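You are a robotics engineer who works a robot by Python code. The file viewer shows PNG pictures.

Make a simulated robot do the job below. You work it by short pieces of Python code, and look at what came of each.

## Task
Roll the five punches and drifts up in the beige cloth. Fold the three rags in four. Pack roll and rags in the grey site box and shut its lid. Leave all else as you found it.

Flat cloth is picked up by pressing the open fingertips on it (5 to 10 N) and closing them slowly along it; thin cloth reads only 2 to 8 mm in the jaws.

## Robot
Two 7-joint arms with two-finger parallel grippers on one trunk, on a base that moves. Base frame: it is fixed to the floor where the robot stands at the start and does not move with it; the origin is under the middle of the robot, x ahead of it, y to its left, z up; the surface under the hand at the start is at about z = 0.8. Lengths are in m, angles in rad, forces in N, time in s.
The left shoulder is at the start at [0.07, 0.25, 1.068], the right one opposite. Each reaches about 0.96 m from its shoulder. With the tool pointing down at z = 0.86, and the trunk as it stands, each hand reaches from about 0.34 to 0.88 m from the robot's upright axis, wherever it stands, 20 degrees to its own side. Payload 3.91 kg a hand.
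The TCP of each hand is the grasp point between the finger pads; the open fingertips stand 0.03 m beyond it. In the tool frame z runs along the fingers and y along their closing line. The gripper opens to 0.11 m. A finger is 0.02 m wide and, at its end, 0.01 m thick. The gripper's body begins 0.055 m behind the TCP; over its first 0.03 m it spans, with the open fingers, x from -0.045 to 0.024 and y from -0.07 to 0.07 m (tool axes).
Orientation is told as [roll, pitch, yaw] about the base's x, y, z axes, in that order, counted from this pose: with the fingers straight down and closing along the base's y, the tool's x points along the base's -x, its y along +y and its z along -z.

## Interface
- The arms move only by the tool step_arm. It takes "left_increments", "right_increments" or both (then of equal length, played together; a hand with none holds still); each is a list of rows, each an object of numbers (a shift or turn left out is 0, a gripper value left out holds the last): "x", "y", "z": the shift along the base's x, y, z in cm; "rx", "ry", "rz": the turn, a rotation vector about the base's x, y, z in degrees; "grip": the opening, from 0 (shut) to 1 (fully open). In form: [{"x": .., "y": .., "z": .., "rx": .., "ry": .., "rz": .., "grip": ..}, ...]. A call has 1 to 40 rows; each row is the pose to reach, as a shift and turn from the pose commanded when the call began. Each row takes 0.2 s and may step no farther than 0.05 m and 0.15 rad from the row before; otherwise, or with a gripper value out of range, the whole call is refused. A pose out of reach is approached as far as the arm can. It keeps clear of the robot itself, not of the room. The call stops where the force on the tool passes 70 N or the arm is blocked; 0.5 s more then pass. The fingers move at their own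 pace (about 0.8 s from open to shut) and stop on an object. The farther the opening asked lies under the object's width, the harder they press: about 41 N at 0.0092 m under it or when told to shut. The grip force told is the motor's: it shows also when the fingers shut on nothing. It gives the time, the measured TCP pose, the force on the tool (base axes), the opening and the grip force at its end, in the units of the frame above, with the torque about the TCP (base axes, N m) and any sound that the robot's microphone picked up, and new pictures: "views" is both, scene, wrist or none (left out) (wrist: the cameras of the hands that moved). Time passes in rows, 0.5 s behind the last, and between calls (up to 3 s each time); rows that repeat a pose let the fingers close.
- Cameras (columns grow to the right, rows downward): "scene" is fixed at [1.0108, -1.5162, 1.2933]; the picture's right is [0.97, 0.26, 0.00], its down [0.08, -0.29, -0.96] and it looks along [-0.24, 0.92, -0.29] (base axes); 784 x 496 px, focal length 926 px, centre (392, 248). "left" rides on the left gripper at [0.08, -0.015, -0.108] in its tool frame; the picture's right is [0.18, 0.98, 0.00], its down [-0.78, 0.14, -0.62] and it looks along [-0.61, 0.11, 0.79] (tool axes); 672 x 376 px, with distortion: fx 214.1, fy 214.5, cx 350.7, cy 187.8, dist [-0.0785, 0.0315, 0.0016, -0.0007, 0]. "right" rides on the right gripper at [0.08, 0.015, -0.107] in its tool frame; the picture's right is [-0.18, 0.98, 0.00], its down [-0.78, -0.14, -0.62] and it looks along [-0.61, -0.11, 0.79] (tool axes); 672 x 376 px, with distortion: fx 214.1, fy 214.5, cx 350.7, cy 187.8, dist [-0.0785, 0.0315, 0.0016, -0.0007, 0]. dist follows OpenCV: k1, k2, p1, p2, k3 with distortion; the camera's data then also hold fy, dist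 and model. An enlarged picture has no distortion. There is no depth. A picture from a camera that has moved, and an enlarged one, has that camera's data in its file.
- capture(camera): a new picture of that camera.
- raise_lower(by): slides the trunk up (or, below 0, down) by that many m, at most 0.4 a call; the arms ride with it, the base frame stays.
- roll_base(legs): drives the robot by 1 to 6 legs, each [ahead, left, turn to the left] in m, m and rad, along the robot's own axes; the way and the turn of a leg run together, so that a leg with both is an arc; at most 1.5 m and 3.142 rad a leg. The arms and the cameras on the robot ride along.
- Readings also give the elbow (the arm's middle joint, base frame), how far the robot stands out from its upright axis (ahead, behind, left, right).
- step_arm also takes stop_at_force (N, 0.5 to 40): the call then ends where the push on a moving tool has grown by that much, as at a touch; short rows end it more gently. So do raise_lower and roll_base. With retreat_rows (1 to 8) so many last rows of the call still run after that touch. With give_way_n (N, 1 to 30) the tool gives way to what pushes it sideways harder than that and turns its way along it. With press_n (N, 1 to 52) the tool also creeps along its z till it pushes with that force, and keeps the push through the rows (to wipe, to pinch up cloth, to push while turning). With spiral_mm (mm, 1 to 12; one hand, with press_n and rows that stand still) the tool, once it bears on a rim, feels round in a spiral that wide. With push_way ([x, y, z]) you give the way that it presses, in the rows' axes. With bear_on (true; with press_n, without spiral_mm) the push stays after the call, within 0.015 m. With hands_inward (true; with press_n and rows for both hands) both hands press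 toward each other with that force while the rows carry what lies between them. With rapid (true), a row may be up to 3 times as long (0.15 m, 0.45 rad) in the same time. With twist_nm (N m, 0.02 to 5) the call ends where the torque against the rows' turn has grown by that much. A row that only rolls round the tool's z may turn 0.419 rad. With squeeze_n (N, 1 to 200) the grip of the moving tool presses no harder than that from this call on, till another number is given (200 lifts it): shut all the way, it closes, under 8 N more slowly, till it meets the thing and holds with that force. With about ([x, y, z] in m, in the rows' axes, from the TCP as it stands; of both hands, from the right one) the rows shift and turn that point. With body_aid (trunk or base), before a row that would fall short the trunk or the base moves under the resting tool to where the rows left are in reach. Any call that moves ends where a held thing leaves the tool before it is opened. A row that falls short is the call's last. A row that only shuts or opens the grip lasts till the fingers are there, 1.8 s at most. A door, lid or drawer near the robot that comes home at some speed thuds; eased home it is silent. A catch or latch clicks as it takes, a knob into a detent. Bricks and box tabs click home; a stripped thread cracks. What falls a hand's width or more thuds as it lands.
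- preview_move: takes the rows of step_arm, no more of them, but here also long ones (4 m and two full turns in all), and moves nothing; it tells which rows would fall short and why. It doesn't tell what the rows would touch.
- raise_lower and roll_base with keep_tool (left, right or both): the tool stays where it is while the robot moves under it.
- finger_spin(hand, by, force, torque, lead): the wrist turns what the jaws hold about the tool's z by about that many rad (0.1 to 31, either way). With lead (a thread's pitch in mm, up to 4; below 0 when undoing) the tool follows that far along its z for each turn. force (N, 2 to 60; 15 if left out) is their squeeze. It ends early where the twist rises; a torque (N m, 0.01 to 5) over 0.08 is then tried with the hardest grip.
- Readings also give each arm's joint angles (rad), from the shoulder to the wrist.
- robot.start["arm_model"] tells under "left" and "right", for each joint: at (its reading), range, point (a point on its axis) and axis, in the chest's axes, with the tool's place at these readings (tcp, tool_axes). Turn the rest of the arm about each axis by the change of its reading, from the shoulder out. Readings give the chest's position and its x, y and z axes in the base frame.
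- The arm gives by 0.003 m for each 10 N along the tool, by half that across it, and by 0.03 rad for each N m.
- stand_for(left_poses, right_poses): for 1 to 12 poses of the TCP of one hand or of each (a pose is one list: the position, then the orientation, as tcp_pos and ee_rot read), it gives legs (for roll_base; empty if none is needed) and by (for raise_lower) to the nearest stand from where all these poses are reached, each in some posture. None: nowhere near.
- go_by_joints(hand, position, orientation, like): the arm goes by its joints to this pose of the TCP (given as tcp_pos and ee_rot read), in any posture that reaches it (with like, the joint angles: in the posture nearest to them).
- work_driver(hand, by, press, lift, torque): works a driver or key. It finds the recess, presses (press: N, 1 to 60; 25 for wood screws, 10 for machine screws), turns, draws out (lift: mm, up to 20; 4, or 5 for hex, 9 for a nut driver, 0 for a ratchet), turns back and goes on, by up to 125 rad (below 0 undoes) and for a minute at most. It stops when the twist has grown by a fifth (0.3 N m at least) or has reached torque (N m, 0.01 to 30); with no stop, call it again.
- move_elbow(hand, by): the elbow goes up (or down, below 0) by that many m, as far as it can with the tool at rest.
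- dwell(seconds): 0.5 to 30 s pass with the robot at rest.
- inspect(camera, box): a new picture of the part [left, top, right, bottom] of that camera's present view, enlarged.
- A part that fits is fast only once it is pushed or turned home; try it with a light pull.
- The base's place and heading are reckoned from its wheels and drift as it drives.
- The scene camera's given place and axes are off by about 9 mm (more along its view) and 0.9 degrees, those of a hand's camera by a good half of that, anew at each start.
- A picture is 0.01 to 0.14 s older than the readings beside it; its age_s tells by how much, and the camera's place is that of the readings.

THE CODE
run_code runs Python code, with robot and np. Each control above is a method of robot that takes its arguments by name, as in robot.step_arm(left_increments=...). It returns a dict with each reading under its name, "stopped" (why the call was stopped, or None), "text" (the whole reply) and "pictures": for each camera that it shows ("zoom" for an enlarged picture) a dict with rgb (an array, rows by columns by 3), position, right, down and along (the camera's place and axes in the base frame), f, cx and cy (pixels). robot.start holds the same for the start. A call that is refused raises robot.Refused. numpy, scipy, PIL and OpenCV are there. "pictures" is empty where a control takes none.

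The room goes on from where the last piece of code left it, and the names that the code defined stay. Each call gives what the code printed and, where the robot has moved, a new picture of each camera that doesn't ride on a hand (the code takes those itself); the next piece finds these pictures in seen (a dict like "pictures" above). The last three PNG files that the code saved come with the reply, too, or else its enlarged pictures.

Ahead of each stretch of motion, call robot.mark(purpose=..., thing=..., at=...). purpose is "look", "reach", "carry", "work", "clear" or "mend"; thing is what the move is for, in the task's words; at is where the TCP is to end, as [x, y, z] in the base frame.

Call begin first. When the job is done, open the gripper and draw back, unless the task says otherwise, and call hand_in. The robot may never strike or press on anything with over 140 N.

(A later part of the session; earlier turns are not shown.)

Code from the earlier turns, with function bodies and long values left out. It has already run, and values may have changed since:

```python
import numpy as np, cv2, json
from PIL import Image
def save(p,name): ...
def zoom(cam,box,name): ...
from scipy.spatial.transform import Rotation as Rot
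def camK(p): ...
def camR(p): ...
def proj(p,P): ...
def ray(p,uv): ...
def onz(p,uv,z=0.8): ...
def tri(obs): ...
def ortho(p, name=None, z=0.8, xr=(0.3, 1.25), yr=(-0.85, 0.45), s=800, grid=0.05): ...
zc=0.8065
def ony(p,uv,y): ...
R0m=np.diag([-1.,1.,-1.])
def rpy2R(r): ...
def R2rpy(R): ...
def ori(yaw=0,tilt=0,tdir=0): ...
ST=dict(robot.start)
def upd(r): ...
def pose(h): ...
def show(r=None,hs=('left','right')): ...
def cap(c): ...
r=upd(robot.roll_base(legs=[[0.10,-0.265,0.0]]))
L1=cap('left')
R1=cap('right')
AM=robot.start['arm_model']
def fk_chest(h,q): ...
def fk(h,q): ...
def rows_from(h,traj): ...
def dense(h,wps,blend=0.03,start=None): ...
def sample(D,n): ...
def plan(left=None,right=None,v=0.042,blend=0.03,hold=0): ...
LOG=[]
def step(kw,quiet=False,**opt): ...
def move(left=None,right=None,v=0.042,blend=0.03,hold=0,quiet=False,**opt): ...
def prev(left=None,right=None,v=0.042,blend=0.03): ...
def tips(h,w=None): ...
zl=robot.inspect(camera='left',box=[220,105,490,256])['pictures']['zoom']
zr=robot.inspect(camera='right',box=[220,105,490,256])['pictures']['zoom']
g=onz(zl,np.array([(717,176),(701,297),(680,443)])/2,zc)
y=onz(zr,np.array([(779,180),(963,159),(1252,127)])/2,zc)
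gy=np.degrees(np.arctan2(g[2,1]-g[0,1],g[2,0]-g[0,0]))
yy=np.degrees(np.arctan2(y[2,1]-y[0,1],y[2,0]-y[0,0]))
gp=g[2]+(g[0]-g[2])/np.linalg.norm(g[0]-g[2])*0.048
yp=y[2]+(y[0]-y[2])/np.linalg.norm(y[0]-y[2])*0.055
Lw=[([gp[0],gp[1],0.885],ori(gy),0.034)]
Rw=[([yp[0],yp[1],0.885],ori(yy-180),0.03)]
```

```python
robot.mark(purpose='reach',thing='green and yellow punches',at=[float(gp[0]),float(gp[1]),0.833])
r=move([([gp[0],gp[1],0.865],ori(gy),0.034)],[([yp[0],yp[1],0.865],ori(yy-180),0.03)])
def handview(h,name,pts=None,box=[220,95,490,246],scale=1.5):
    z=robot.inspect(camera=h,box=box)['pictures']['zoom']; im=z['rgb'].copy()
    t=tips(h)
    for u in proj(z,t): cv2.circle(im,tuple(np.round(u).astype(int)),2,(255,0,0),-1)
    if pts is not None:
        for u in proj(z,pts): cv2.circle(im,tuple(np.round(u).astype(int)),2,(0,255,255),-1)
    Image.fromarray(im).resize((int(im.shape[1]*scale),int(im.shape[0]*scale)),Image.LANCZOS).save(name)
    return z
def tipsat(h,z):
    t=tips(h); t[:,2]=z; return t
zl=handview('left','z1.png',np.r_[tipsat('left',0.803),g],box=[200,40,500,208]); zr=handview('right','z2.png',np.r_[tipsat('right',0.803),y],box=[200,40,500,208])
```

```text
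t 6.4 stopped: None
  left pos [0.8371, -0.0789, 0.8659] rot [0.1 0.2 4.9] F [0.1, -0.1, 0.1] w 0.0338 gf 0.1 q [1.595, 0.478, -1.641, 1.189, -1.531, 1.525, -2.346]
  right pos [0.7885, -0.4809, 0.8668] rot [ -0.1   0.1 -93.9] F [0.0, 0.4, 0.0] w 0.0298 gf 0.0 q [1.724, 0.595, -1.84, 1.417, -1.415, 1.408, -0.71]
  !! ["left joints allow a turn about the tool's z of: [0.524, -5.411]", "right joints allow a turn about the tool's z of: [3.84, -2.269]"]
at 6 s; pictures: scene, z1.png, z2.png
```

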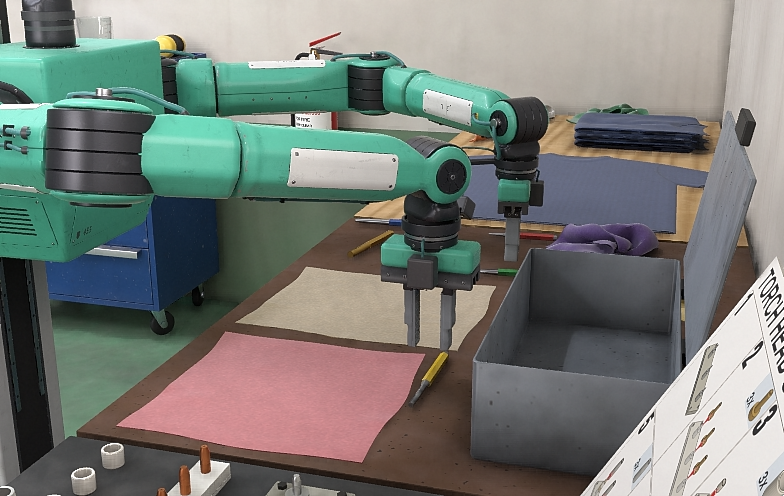

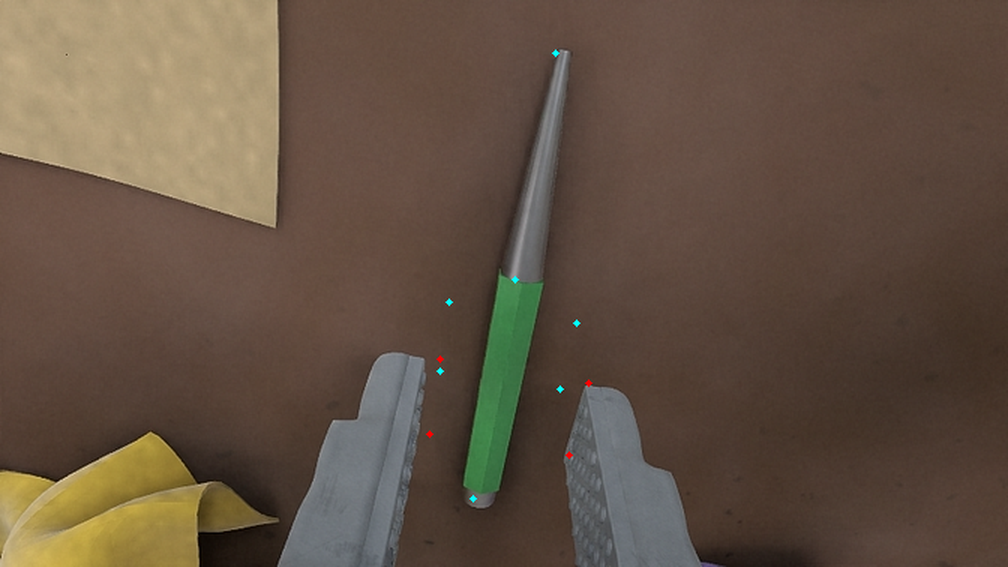

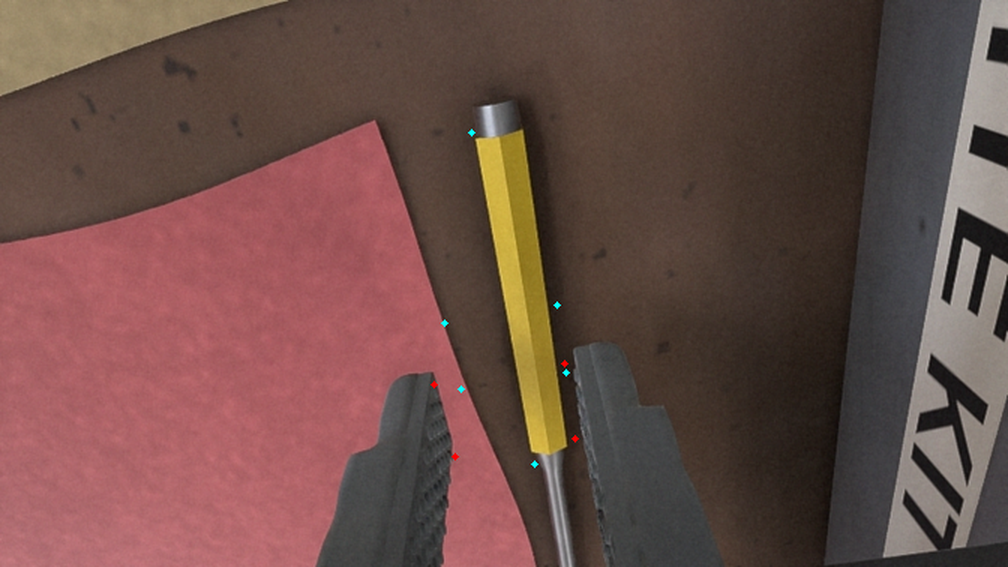

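```python
g=onz(zl,np.array([(565,50),(521,279),(479,500)])/1.5,zc); y=onz(zr,np.array([(547,452),(496,108)])/1.5,zc); print(g,y)
gp=g[2]+(g[0]-g[2])/np.linalg.norm(g[0]-g[2])*0.046; yp=y[1]+(y[0]-y[1])/np.linalg.norm(y[0]-y[1])*0.05
print(gp,yp)
yp2=yp+[0.002,0,0]
r=move([([gp[0],gp[1],0.838],ori(gy),0.034)],[([yp2[0],yp2[1],0.852],ori(yy-180),0.024),([yp2[0],yp2[1],0.838],None,0.024)],blend=0.005,v=0.02)
r=move(left=[([gp[0],gp[1],0.822],ori(gy))],v=0.002,stop_at_force=2.5)
r=move(right=[([yp2[0],yp2[1],0.822],ori(yy-180))],v=0.002,stop_at_force=2.5)
zl=handview('left','z1.png',None,box=[200,40,500,208]); zr=handview('right','z2.png',None,box=[200,40,500,208])
```

```text
[[ 0.7688 -0.0849  0.8065]
 [ 0.8169 -0.0806  0.8065]
 [ 0.8871 -0.0741  0.8065]] [[ 0.7923 -0.5145  0.8065]
 [ 0.8005 -0.4242  0.8065]]
[ 0.8413 -0.0783  0.8065] [ 0.796  -0.474   0.8065]
t 7.5 stopped: None
  left pos [0.8416, -0.0785, 0.8383] rot [-0.3 -0.3  5.5] F [0.1, -0.3, 0.0] w 0.0338 gf 0.0 q [1.557, 0.473, -1.648, 1.171, -1.553, 1.478, -2.346]
  right pos [0.7985, -0.4736, 0.8375] rot [ -0.1  -0.3 -94.4] F [0.0, 0.2, -0.1] w 0.0239 gf 0.1 q [1.679, 0.555, -1.85, 1.367, -1.44, 1.377, -0.71]
  !! ["left joints allow a turn about the tool's z of: [0.524, -5.411]", "right joints allow a turn about the tool's z of: [3.84, -2.269]"]
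t 9.2 stopped: stopped in row 6 (left hand): the force on the tool changed by as much as was asked; the commanded pose now lies on the row's line, as far along as the tool got
  left pos [0.8417, -0.0787, 0.8321] rot [-0.2 -0.3  5.4] F [-0.2, 0.0, 0.3] w 0.0338 gf 0.1 q [1.548, 0.469, -1.651, 1.168, -1.557, 1.471, -2.347]
  !! ["left joints allow a turn about the tool's z of: [0.524, -5.236]", "stopped in row 6 (left hand): the force on the tool changed by as much as was asked; the commanded pose now lies on the row's line, as far along as the tool got"]
t 11.3 stopped: stopped in row 8 (right hand): the force on the tool changed by as much as was asked; the commanded pose now lies on the row's line, as far along as the tool got
  right pos [0.7984, -0.4737, 0.8282] rot [ -0.1  -0.3 -94.4] F [-0.1, 0.3, 0.3] w 0.0239 gf 0.0 q [1.665, 0.555, -1.852, 1.365, -1.449, 1.363, -0.71]
  !! ["right joints allow a turn about the tool's z of: [3.665, -2.269]", "stopped in row 8 (right hand): the force on the tool changed by as much as was asked; the commanded pose now lies on the row's line, as far along as the tool got"]
at 11 s; pictures: scene, z1.png, z2.png
```

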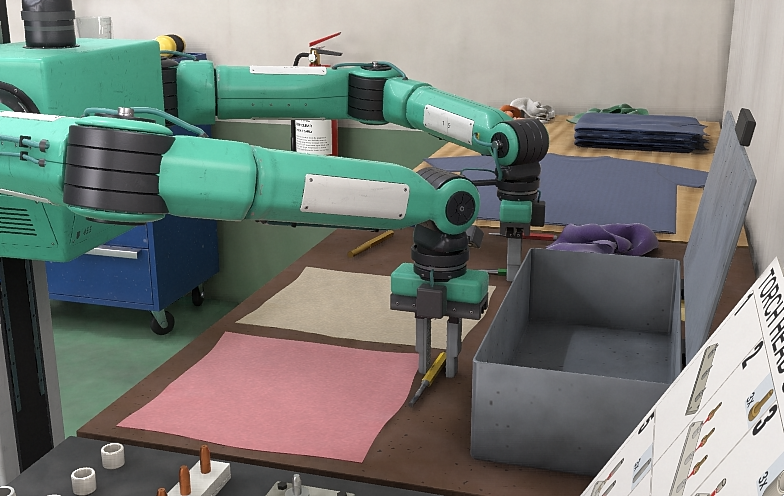

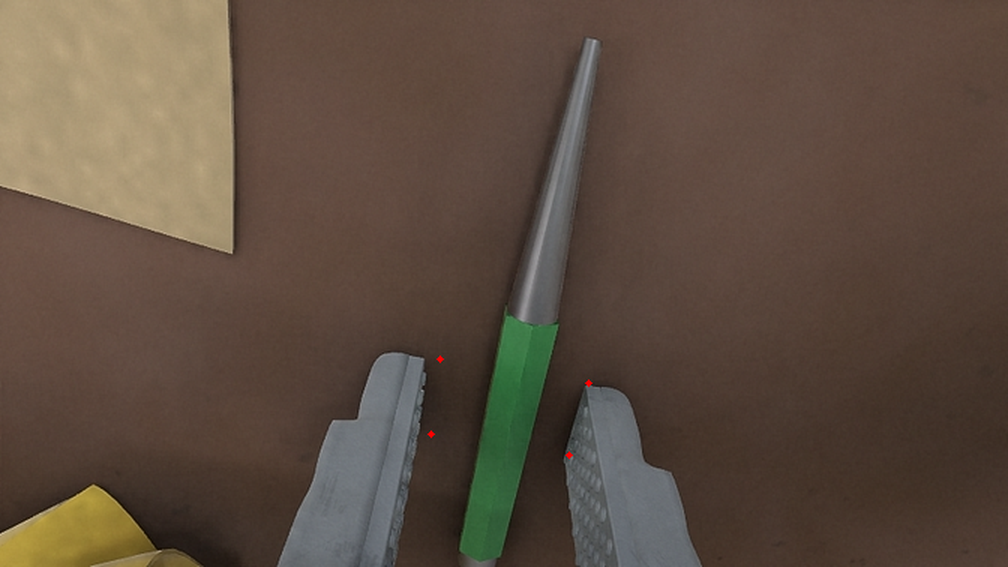

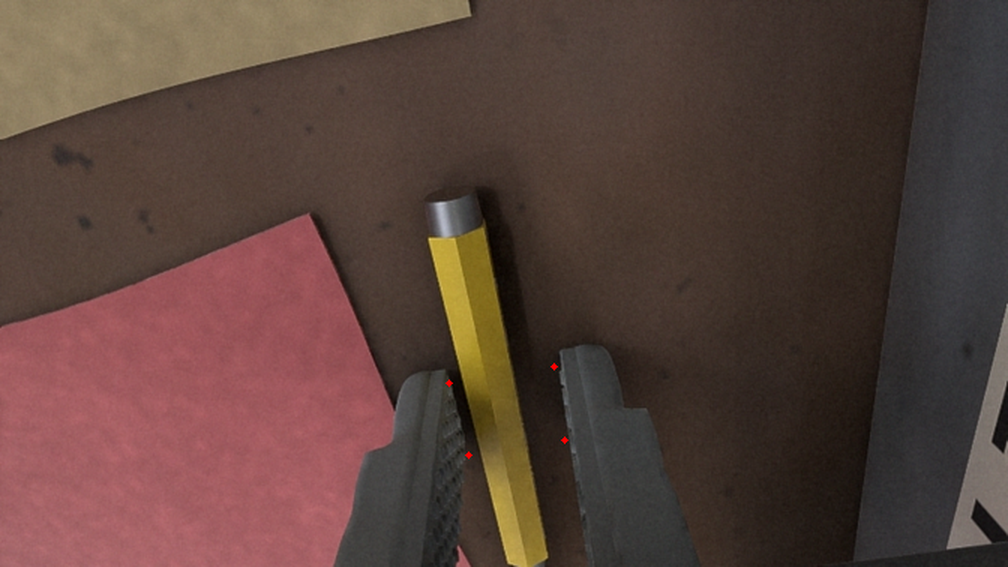

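```python
ZT={'left':0.8321,'right':0.8282}
def step(kw,quiet=False,**opt):
    r=upd(robot.step_arm(**kw,**opt)); LOG.append(r['text'])
    if not quiet: show(r,[k.split('_')[0] for k in kw])
    extra=[l for l in r['text'].split('\n') if not any(l.startswith(s) for s in('t:','left_','right_','trunk travel','robot x','stands out','chest','at ','left joints allow','right joints allow','stopped in row'))]
    if extra: print('  !!',extra)
    return r
def grip(left=None,right=None,dz=0.0,n=1,**opt):
    kw={}
    for h,w in(('left',left),('right',right)):
        if w is not None: kw[h+'_increments']=[dict(z=dz*100,grip=float(w/0.11))]*n
    return step(kw,**opt)
r=grip(0,0,dz=0.001,n=3)
robot.mark(purpose='carry',thing='green and yellow punches',at=[0.594,-0.241,0.836])
pl,_=pose('left'); pr,_=pose('right')
r=move([(pl+[0,0,0.05],None),([0.594,-0.241,0.90],ori(88.5)),([0.594,-0.241,0.86],None)],[(pr+[0,0,0.06],None),([0.70,-0.56,0.92],ori(-91.5))])
zl=handview('left','z1.png',None,box=[120,0,580,258]); zr=handview('right','z2.png',None,box=[200,40,500,208])
```

```text
t 12.0 stopped: None
  left pos [0.8421, -0.0793, 0.833] rot [-0.2 -0.2  5.5] F [0.1, -0.1, 0.2] w 0.0105 gf 40.7 q [1.55, 0.469, -1.649, 1.166, -1.557, 1.473, -2.347]
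  right pos [0.7982, -0.4738, 0.8287] rot [ -0.1  -0.3 -94.4] F [-0.1, 0.0, -0.1] w 0.0109 gf 40.9 q [1.667, 0.555, -1.852, 1.367, -1.447, 1.365, -0.71]
t 16.3 stopped: None
  left pos [0.5943, -0.2402, 0.8601] rot [-0.1  0.  88.4] F [-0.1, -0.1, -0.6] w 0.0105 gf 41.0 q [1.623, 0.426, -1.672, 1.937, -1.562, 1.478, -0.087]
  right pos [0.6999, -0.56, 0.9206] rot [  0.    0.2 -91.3] F [0.2, 0.2, -0.8] w 0.0109 gf 40.8 q [1.843, 0.892, -1.822, 1.751, -1.412, 1.499, -0.717]
at 16 s; pictures: scene, z1.png, z2.png
```

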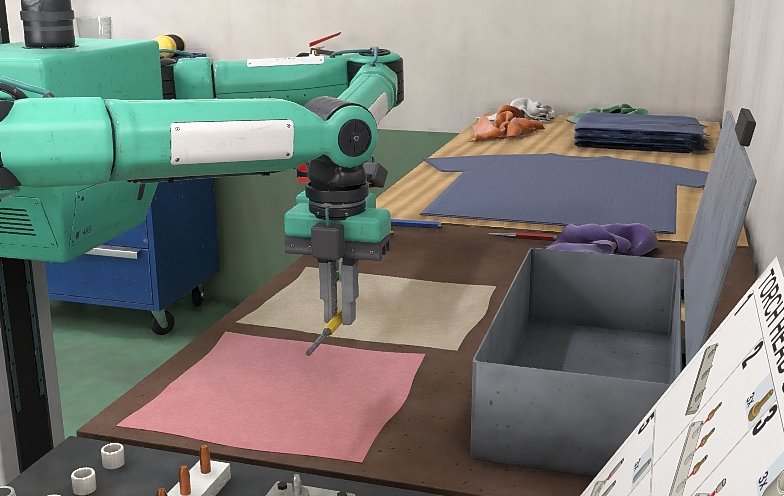

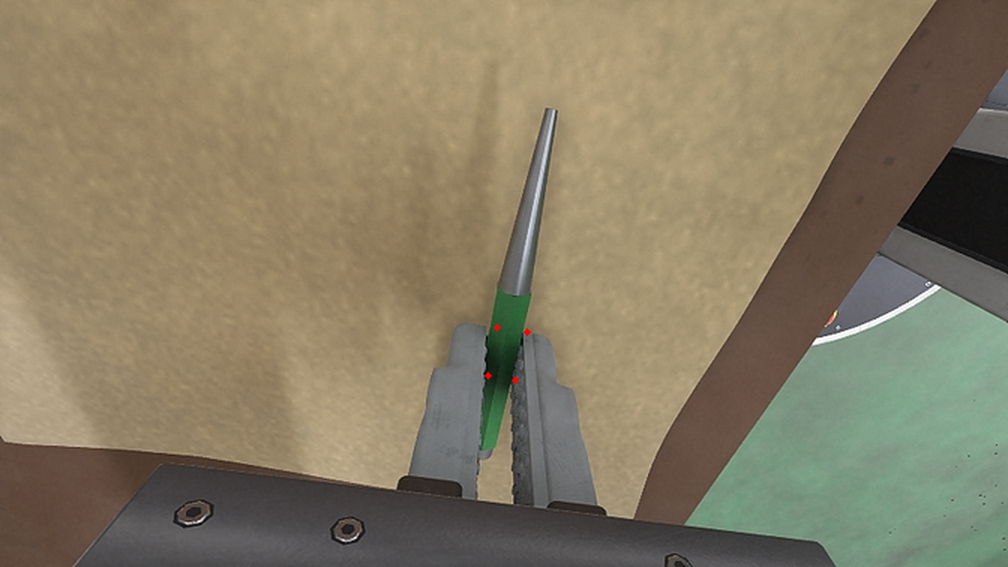

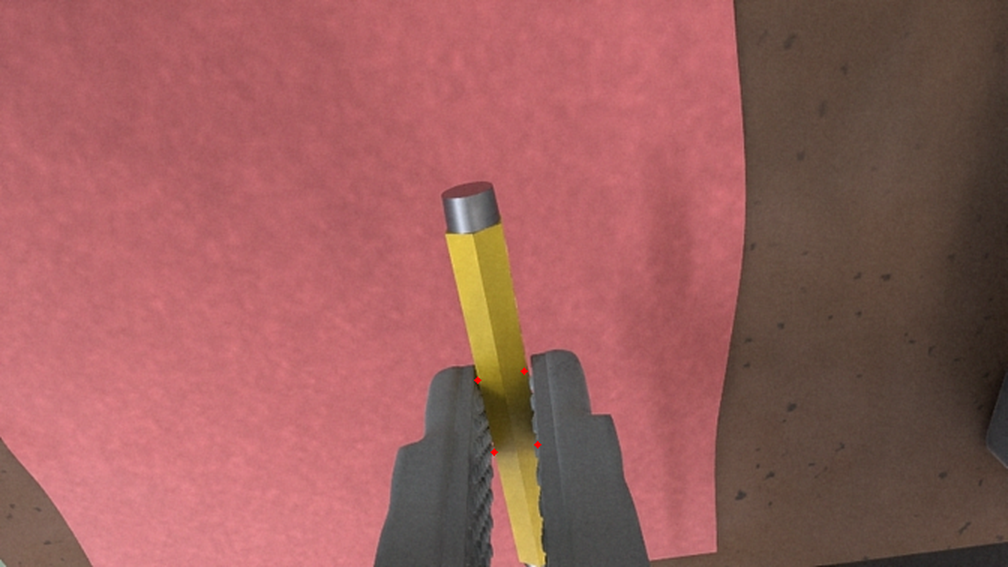

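```python
r=move(left=[([0.594,-0.241,0.840],ori(88.5))],v=0.02)
r=move(left=[([0.594,-0.241,0.828],ori(88.5))],v=0.002,stop_at_force=2.0)
print('touch z',ST['left_tcp_pos'])
robot.mark(purpose='clear',thing='green punch',at=[0.594,-0.241,0.88])
r=grip(left=0.022,n=1,dz=0.001)
b0=np.array([0.5497,-0.0561]); b1=np.array([0.5857,0.0943]); by=np.degrees(np.arctan2(*(b1-b0)[::-1])); bp=b1+(b0-b1)/np.linalg.norm(b0-b1)*0.066+[0.001,0.003]
print(by,bp)
robot.mark(purpose='reach',thing='brass drift',at=[float(bp[0]),float(bp[1]),0.833])
pl,_=pose('left')
r=move([(pl+[0,0,0.05],None,0.022),([bp[0],bp[1],0.90],ori(by),0.036),([bp[0],bp[1],0.86],None,0.036)],[([0.70,-0.555,0.92],None),([0.625,-0.40,0.905],None)])
zl=handview('left','z1.png',tipsat('left',0.803),box=[200,20,500,208]); zr=handview('right','z2.png',None,box=[120,0,580,258])
```

```text
t 17.4 stopped: None
  left pos [0.5937, -0.2409, 0.8397] rot [-0.1  0.  88.4] F [0.0, 0.0, -0.6] w 0.0105 gf 41.6 q [1.593, 0.422, -1.693, 1.934, -1.599, 1.457, -0.084]
t 19.3 stopped: stopped in row 7 (left hand): the force on the tool changed by as much as was asked; the commanded pose now lies on the row's line, as far along as the tool got
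  left pos [0.5937, -0.2405, 0.8334] rot [-0.1  0.  88.4] F [-0.1, -0.1, 0.0] w 0.0105 gf 40.3 q [1.583, 0.421, -1.7, 1.932, -1.611, 1.45, -0.084]
touch z [0.5937, -0.2405, 0.8334]
t 19.7 stopped: None
  left pos [0.5934, -0.2406, 0.8335] rot [-0.1 -0.1 88.4] F [-0.1, 0.0, 0.0] w 0.0217 gf 0.0 q [1.583, 0.421, -1.7, 1.932, -1.609, 1.45, -0.084]
76.53885169257701 [0.5713 0.0331]
t 23.2 stopped: None
  left pos [0.5714, 0.032, 0.8605] rot [ 0.2  0.1 76.9] F [0.1, 0.0, 0.1] w 0.0357 gf 0.2 q [1.644, 1.143, -1.698, 2.168, -1.581, 1.503, -0.775]
  right pos [0.6258, -0.4002, 0.9051] rot [  0.    0.3 -91.3] F [0.0, 0.1, -1.2] w 0.0109 gf 40.7 q [1.817, 0.653, -1.787, 1.957, -1.417, 1.433, -0.276]
at 23 s; pictures: scene, z1.png, z2.png
```

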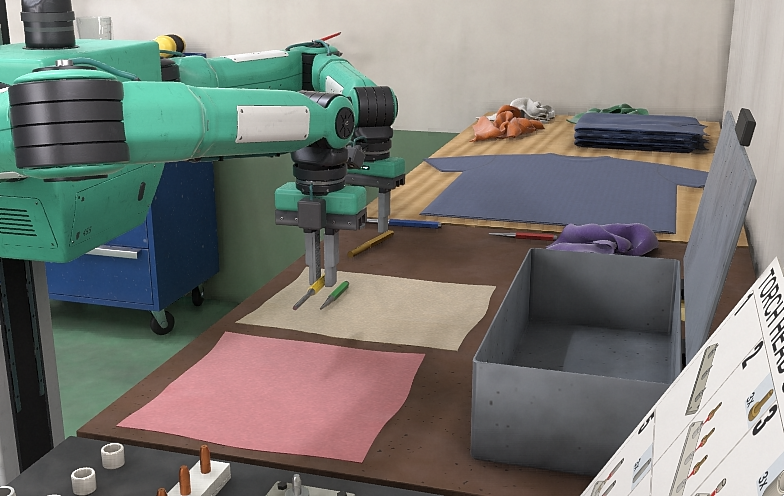

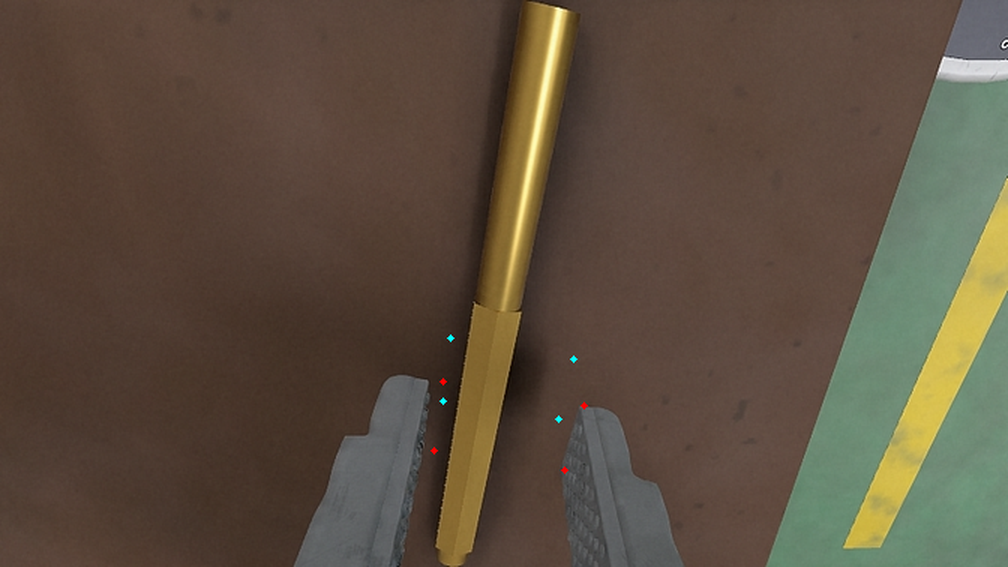

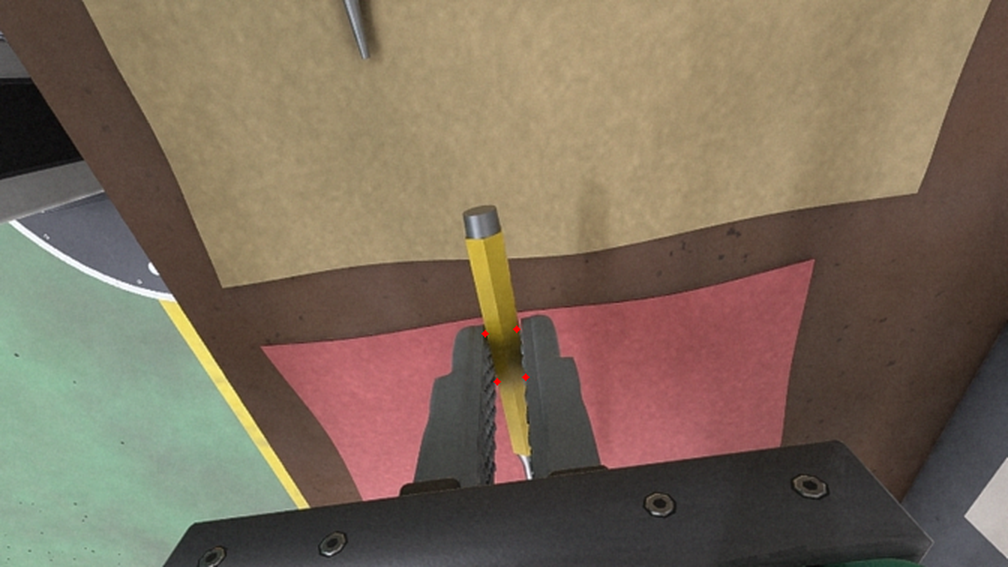

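```python
print('green tip by right cam',onz(zr,np.array([(366,57),(351,0)])/1.5,0.807))
print('beige corners by right cam',onz(zr,np.array([(221,287),(918,192)])/1.5,0.80))
b=onz(zl,np.array([(549,15),(497,306),(452,558)])/1.5,0.809); print(b)
bp=b[1]+(b[2]-b[1])/np.linalg.norm(b[2]-b[1])*0.022; by=np.degrees(np.arctan2(*(b[2]-b[0])[1::-1])); print(bp,by)
robot.mark(purpose='carry',thing='yellow punch',at=[0.611,-0.243,0.843])
r=move([([bp[0],bp[1],0.8335],ori(by),0.036)],[([0.611,-0.26,0.895],ori(-91.5)),([0.611,-0.243,0.855],None)],blend=0.02)
zl=handview('left','z1.png',None,box=[200,20,500,208]); zr=handview('right','z2.png',None,box=[200,40,500,208])
```

```text
green tip by right cam [[ 0.5933 -0.3071  0.807 ]
 [ 0.5942 -0.2917  0.807 ]]
beige corners by right cam [[ 0.4862 -0.3764  0.8   ]
 [ 0.8109 -0.3991  0.8   ]]
[[ 0.5584 -0.0512  0.809 ]
 [ 0.5725  0.0078  0.809 ]
 [ 0.5936  0.0966  0.809 ]]
[0.5776 0.0292 0.809 ] 76.59945381089034
t 24.7 stopped: None
  left pos [0.5778, 0.0297, 0.8331] rot [-0.2 -0.1 76.4] F [0.0, 0.0, 0.2] w 0.0357 gf 0.2 q [1.592, 1.124, -1.721, 2.147, -1.642, 1.456, -0.778]
  right pos [0.6104, -0.2429, 0.8549] rot [ -0.1   0.  -91.4] F [0.3, 0.1, -0.6] w 0.0109 gf 40.9 q [1.733, 0.258, -1.81, 1.791, -1.459, 1.346, -0.047]
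at 25 s; pictures: scene, z1.png, z2.png
```

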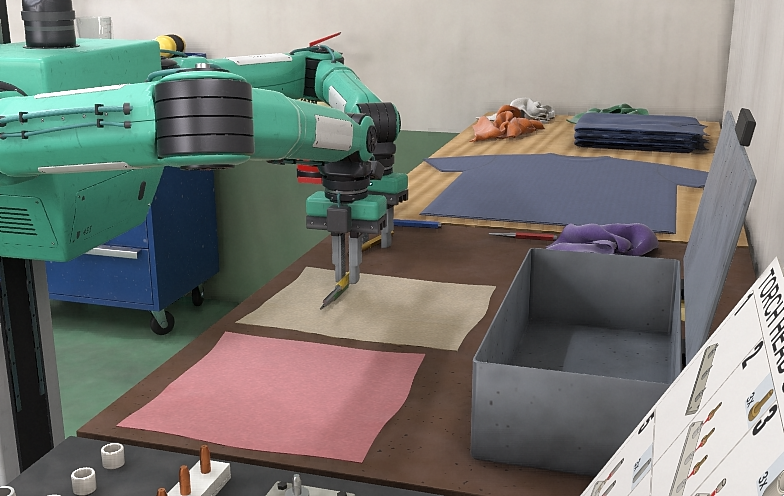

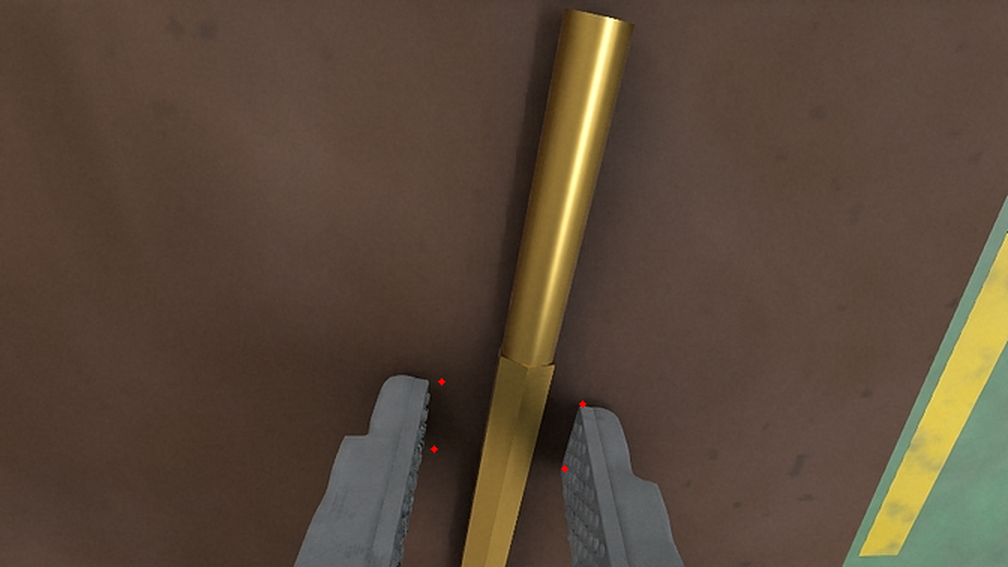

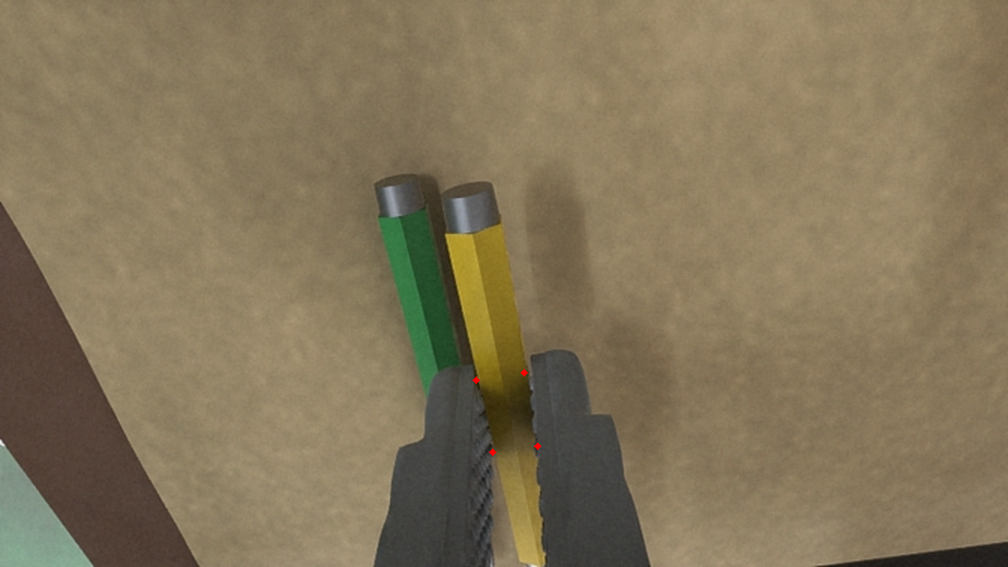

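```python
gh=onz(zr,np.array([(400,200),(436,360)])/1.5,0.808); print(gh)
xg=gh[1,0]+(-0.243-gh[1,1])*0.026
print(xg)
pl,Rl=pose('left')
r=move([(pl,None,0.0)],[([xg+0.0145,-0.243,0.8435],ori(-91.5))],v=0.01,hold=1)
robot.mark(purpose='clear',thing='yellow punch',at=[0.62,-0.50,0.92])
r=grip(right=0.02,n=2)
robot.mark(purpose='carry',thing='brass drift',at=[0.578,-0.256,0.848])
pl,_=pose('left'); pr,_=pose('right')
r=move([(pl+[0,0,0.05],None,0.0),([0.578,-0.2,0.90],ori(88.5)),([0.578,-0.254,0.89],None),([0.578,-0.254,0.865],None)],[(pr+[0,0,0.06],None,0.02),([0.60,-0.56,0.93],None,0.04)],blend=0.02)
zl=handview('left','z1.png',None,box=[200,20,500,208])
```

```text
[[ 0.5965 -0.1962  0.808 ]
 [ 0.5941 -0.2341  0.808 ]]
0.5938895309370236
t 25.9 stopped: None
  left pos [0.5774, 0.0303, 0.8332] rot [-0.1  0.  76.4] F [-0.1, 0.2, 0.1] w 0.013 gf 40.5 q [1.592, 1.126, -1.721, 2.147, -1.641, 1.454, -0.782]
  right pos [0.6085, -0.2428, 0.8435] rot [  0.    0.  -91.3] F [0.1, 0.0, -1.0] w 0.0109 gf 41.0 q [1.717, 0.257, -1.82, 1.796, -1.48, 1.332, -0.04]
t 26.7 stopped: None
  right pos [0.6083, -0.2421, 0.8435] rot [ -0.1  -0.1 -91.8] F [0.2, 0.0, -0.1] w 0.0198 gf 0.2 q [1.717, 0.255, -1.82, 1.792, -1.477, 1.333, -0.031]
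t 30.0 stopped: None
  left pos [0.5775, -0.254, 0.8655] rot [-0.1 -0.1 88.5] F [0.2, 0.1, -1.3] w 0.013 gf 40.8 q [1.632, 0.393, -1.663, 1.962, -1.552, 1.487, -0.03]
  right pos [0.5996, -0.5604, 0.9304] rot [  0.2   0.1 -91.8] F [0.1, 0.1, 0.0] w 0.0397 gf 0.1 q [1.89, 1.061, -1.798, 2.077, -1.417, 1.538, -0.545]
at 30 s; pictures: scene, z1.png
```

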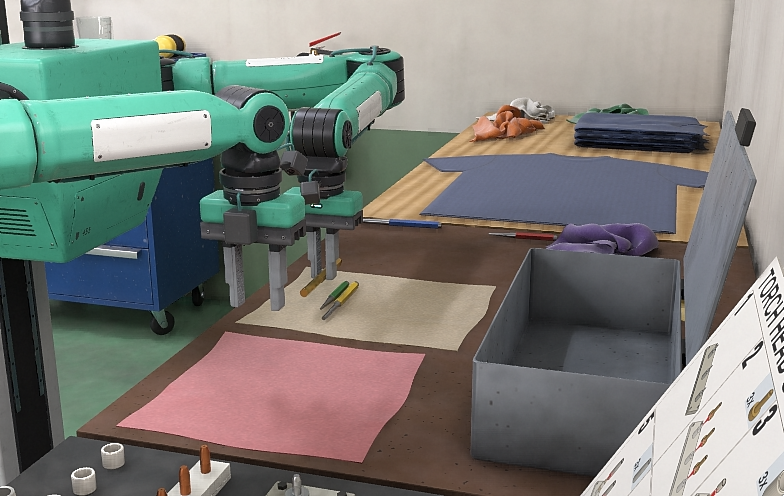

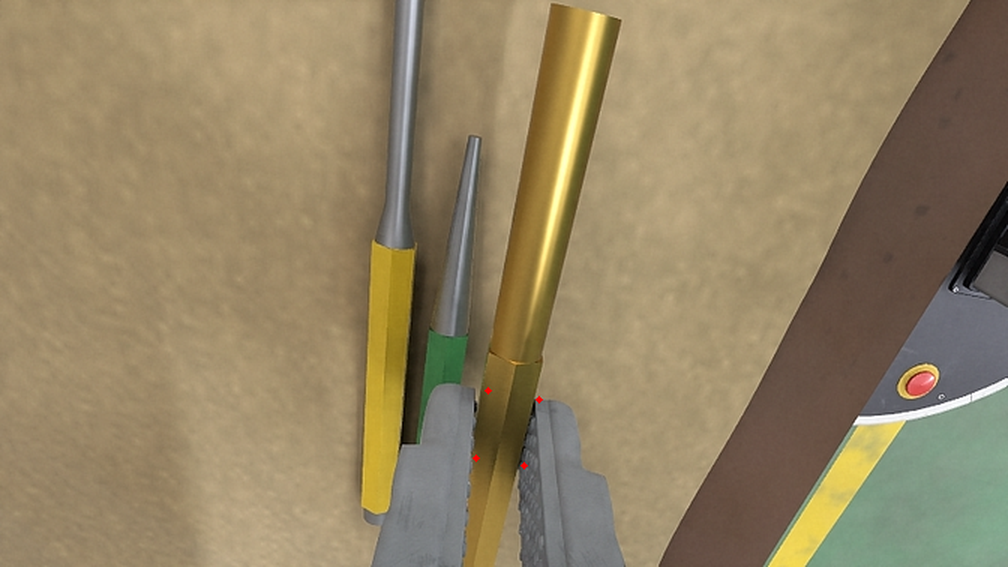

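```python
print(onz(zl,np.array([(474,137),(448,333),(393,244),(376,515)])/1.5,0.808))
robot.mark(purpose='carry',thing='brass drift',at=[0.579,-0.254,0.847])
r=move(left=[([0.579,-0.254,0.847],ori(88.5))],v=0.012)
robot.mark(purpose='clear',thing='brass drift',at=[0.579,-0.254,0.89])
r=grip(left=0.022,n=2)
bl=np.array([0.595,0.170])
robot.mark(purpose='reach',thing='blue punch',at=[0.595,0.170,0.833])
pl,_=pose('left')
r=move(left=[(pl+[0,0,0.045],None,0.022),([0.595,0.15,0.91],ori(5),0.034),([0.595,0.170,0.865],ori(2),0.034)])
zl=handview('left','z1.png',tipsat('left',0.803),box=[200,0,500,208]); zs=zoom('scene',[250,240,450,340],'z2.png')
```

```text
[[ 0.5943 -0.314   0.808 ]
 [ 0.5957 -0.2659  0.808 ]
 [ 0.6119 -0.2874  0.808 ]
 [ 0.6142 -0.1969  0.808 ]]
t 31.1 stopped: None
  left pos [0.5796, -0.2551, 0.8465] rot [ 0.  -0.2 88.5] F [0.2, 0.1, -1.6] w 0.013 gf 40.6 q [1.604, 0.389, -1.684, 1.951, -1.585, 1.468, -0.031]
t 31.9 stopped: None
  left pos [0.5793, -0.2552, 0.8468] rot [ 0.  -0.2 88.5] F [0.1, 0.1, -0.1] w 0.022 gf 0.2 q [1.604, 0.387, -1.684, 1.951, -1.583, 1.468, -0.031]
t 36.3 stopped: None
  left pos [0.5956, 0.1705, 0.8649] rot [-0.1  0.3  2. ] F [0.0, 0.1, 0.2] w 0.0338 gf 0.1 q [1.583, 1.358, -1.62, 1.972, -1.581, 1.536, -2.492]
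at 36 s; pictures: scene, z1.png, z2.png
```

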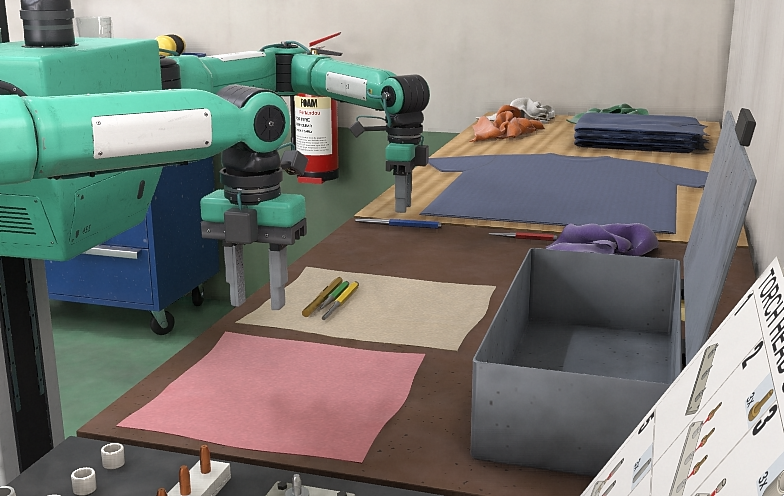

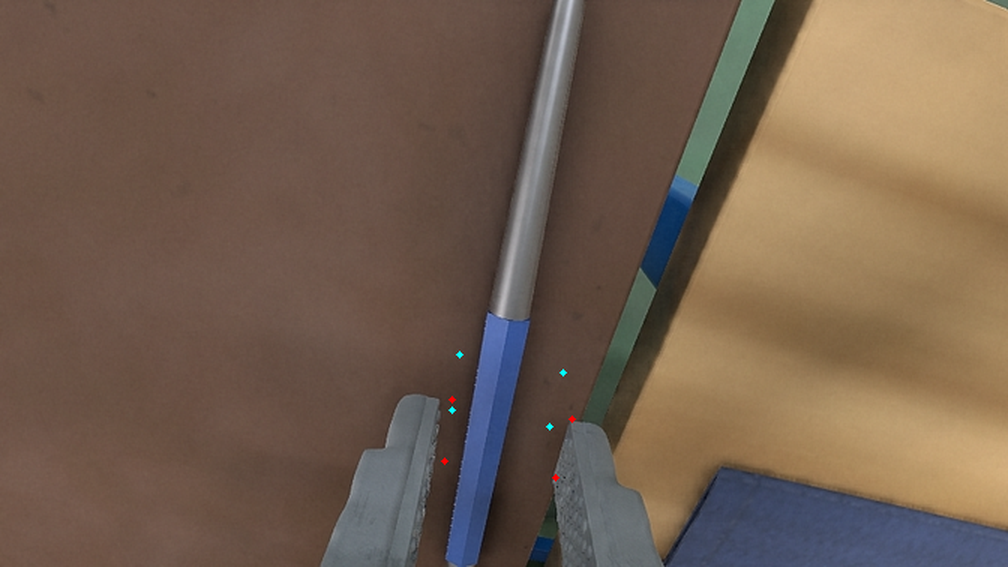

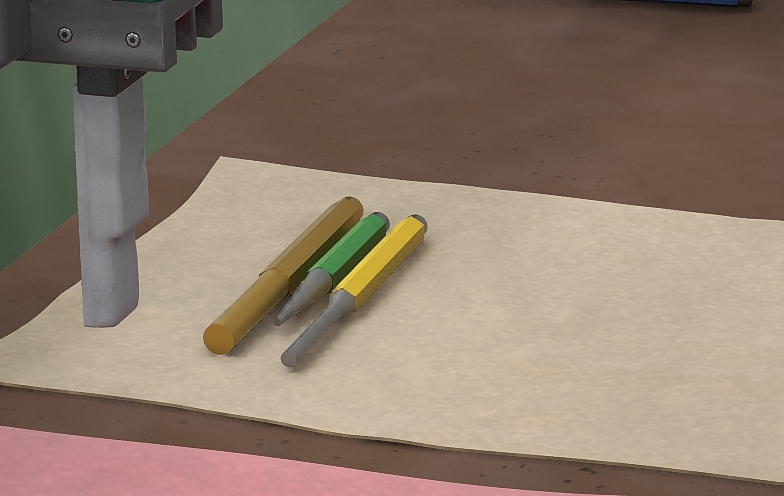

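```python
b=onz(zl,np.array([(569,0),(510,317),(462,562)])/1.5,0.809); print(b)
by=np.degrees(np.arctan2(*(b[2]-b[0])[1::-1])); bp=b[1]+(b[2]-b[1])/np.linalg.norm(b[2]-b[1])*0.03; print(by,bp)
r=move(left=[([bp[0],bp[1]+0.001,0.8335],ori(by),0.034)],v=0.02)
r=grip(left=0,n=1)
robot.mark(purpose='carry',thing='blue punch',at=[0.587,-0.250,0.848])
pl,_=pose('left')
r=move(left=[(pl+[0,0,0.05],None,0.0),([0.588,-0.15,0.91],ori(88.5)),([0.588,-0.250,0.90],None),([0.588,-0.250,0.865],None)],blend=0.025)
zl=handview('left','z1.png',None,box=[200,0,500,208])
```

```text
[[0.4996 0.1637 0.809 ]
 [0.5694 0.166  0.809 ]
 [0.6689 0.1683 0.809 ]]
1.5554667067548549 [0.5994 0.1667 0.809 ]
t 37.4 stopped: None
  left pos [0.5995, 0.1683, 0.8331] rot [ 0.1 -0.1  1.5] F [0.1, 0.0, 0.1] w 0.0338 gf 0.1 q [1.527, 1.342, -1.641, 1.96, -1.627, 1.468, -2.492]
t 38.0 stopped: None
  left pos [0.5995, 0.1683, 0.8332] rot [ 0.1 -0.1  1.5] F [-0.1, 0.0, 0.4] w 0.013 gf 40.5 q [1.527, 1.342, -1.641, 1.96, -1.627, 1.468, -2.494]
t 42.6 stopped: None
  left pos [0.5875, -0.2503, 0.8653] rot [ 0.2 -0.1 88.4] F [0.1, 0.3, -1.3] w 0.013 gf 41.1 q [1.623, 0.401, -1.656, 1.937, -1.548, 1.494, -0.065]
at 43 s; pictures: scene, z1.png
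```

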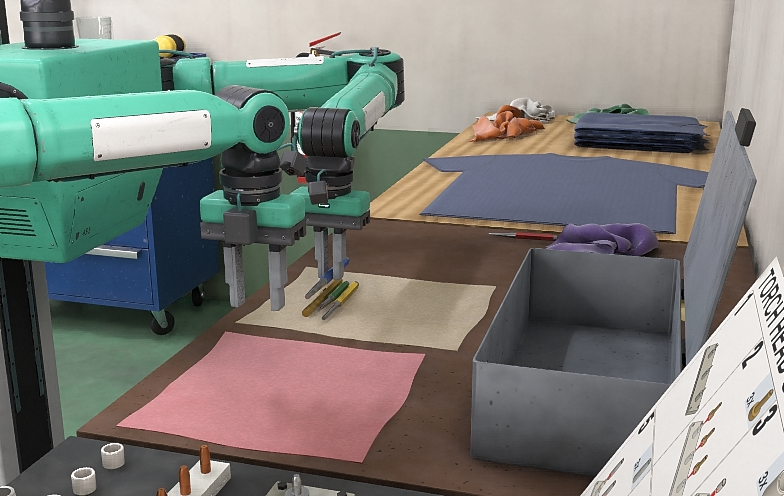

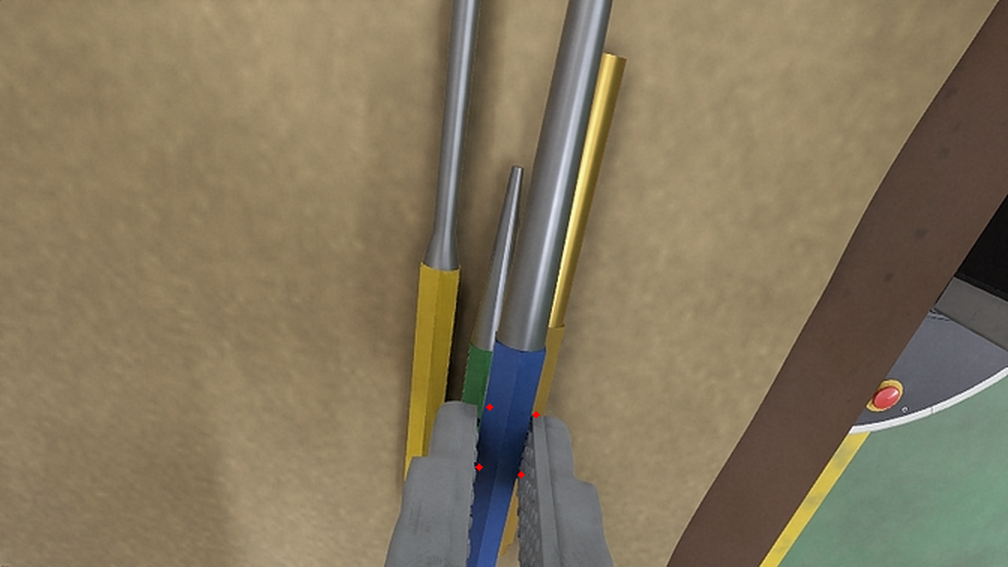

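```python
r=move(left=[([0.588,-0.250,0.8485],ori(88.5))],v=0.01)
robot.mark(purpose='clear',thing='blue punch',at=[0.588,-0.25,0.89])
r=grip(left=0.022,n=2)
robot.mark(purpose='reach',thing='red punch',at=[0.84,0.138,0.833])
pl,_=pose('left')
r=move(left=[(pl+[0,0,0.045],None,0.022),([0.82,0.12,0.93],ori(5),0.034),([0.838,0.138,0.868],ori(1),0.034)])
zl=handview('left','z1.png',tipsat('left',0.803),box=[200,40,500,208]); zs=zoom('scene',[250,240,450,340],'z2.png')
```

```text
t 43.8 stopped: None
  left pos [0.5878, -0.2497, 0.8486] rot [ 0.   0.  88.7] F [0.2, 0.0, -1.4] w 0.013 gf 41.2 q [1.6, 0.403, -1.676, 1.937, -1.583, 1.473, -0.058]
t 44.6 stopped: None
  left pos [0.5885, -0.2496, 0.8488] rot [ 0.1 -0.1 88.7] F [0.3, 0.0, 0.1] w 0.022 gf 0.0 q [1.6, 0.401, -1.676, 1.934, -1.58, 1.475, -0.059]
t 49.1 stopped: None
  left pos [0.8374, 0.137, 0.8676] rot [-0.2  0.1  1. ] F [0.2, 0.1, -0.1] w 0.0338 gf 0.1 q [1.581, 0.764, -1.606, 1.103, -1.548, 1.546, -2.782]
at 49 s; pictures: scene, z1.png, z2.png
```

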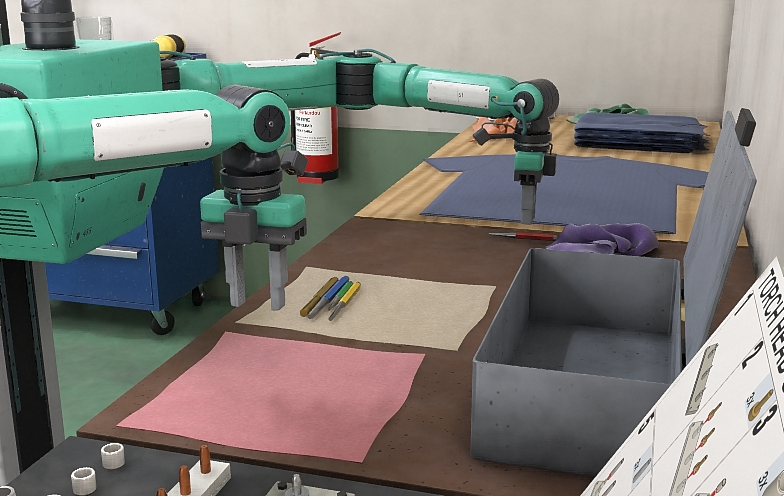

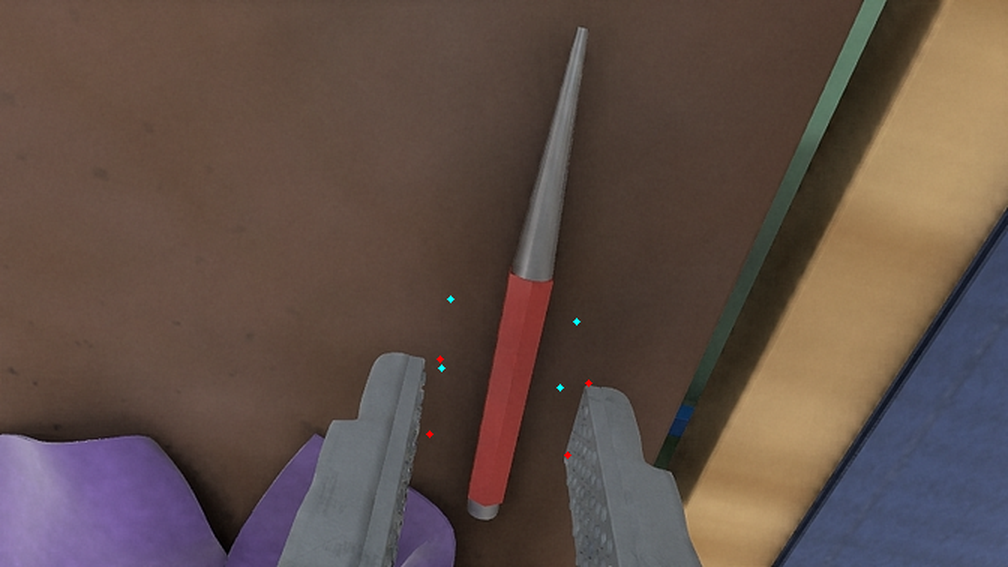

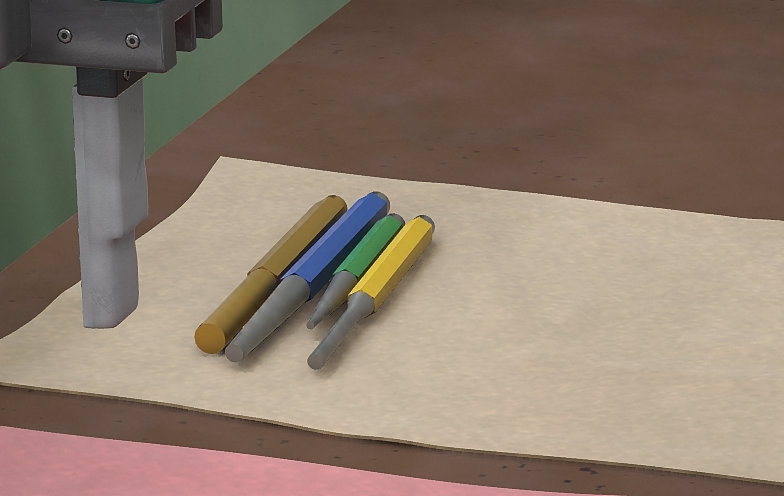

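```python
b=onz(zl,np.array([(582,28),(531,277),(483,512)])/1.5,0.808); print(b)
by=np.degrees(np.arctan2(*(b[2]-b[0])[1::-1])); bp=b[1]+(b[2]-b[1])/np.linalg.norm(b[2]-b[1])*0.025; print(by,bp)
r=move(left=[([bp[0],bp[1]+0.001,0.8335],ori(by),0.034)],v=0.02)
r=grip(left=0,n=1)
robot.mark(purpose='carry',thing='red punch',at=[0.60,-0.245,0.847])
pl,_=pose('left')
r=move(left=[(pl+[0,0,0.05],None,0.0),([0.62,-0.20,0.91],ori(88.5)),([0.60,-0.245,0.90],None),([0.60,-0.245,0.868],None)],blend=0.025)
zl=handview('left','z1.png',None,box=[200,0,500,208])
```

```text
[[0.7645 0.1379 0.808 ]
 [0.8163 0.1389 0.808 ]
 [0.8924 0.1403 0.808 ]]
1.0678175402451469 [0.8413 0.1393 0.808 ]
t 50.4 stopped: None
  left pos [0.8417, 0.1411, 0.8334] rot [-0.2  0.2  1. ] F [0.2, 0.2, 0.0] w 0.0338 gf 0.1 q [1.531, 0.75, -1.611, 1.066, -1.56, 1.496, -2.805]
t 50.9 stopped: None
  left pos [0.8419, 0.1408, 0.8334] rot [-0.2  0.2  1. ] F [0.4, 0.0, 0.3] w 0.0105 gf 41.1 q [1.531, 0.749, -1.611, 1.066, -1.56, 1.496, -2.805]
t 55.5 stopped: None
  left pos [0.6001, -0.2446, 0.8684] rot [ 0.3 -0.2 88.6] F [0.1, 0.3, -0.7] w 0.0105 gf 41.3 q [1.634, 0.412, -1.653, 1.909, -1.534, 1.501, -0.101]
at 55 s; pictures: scene, z1.png
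```

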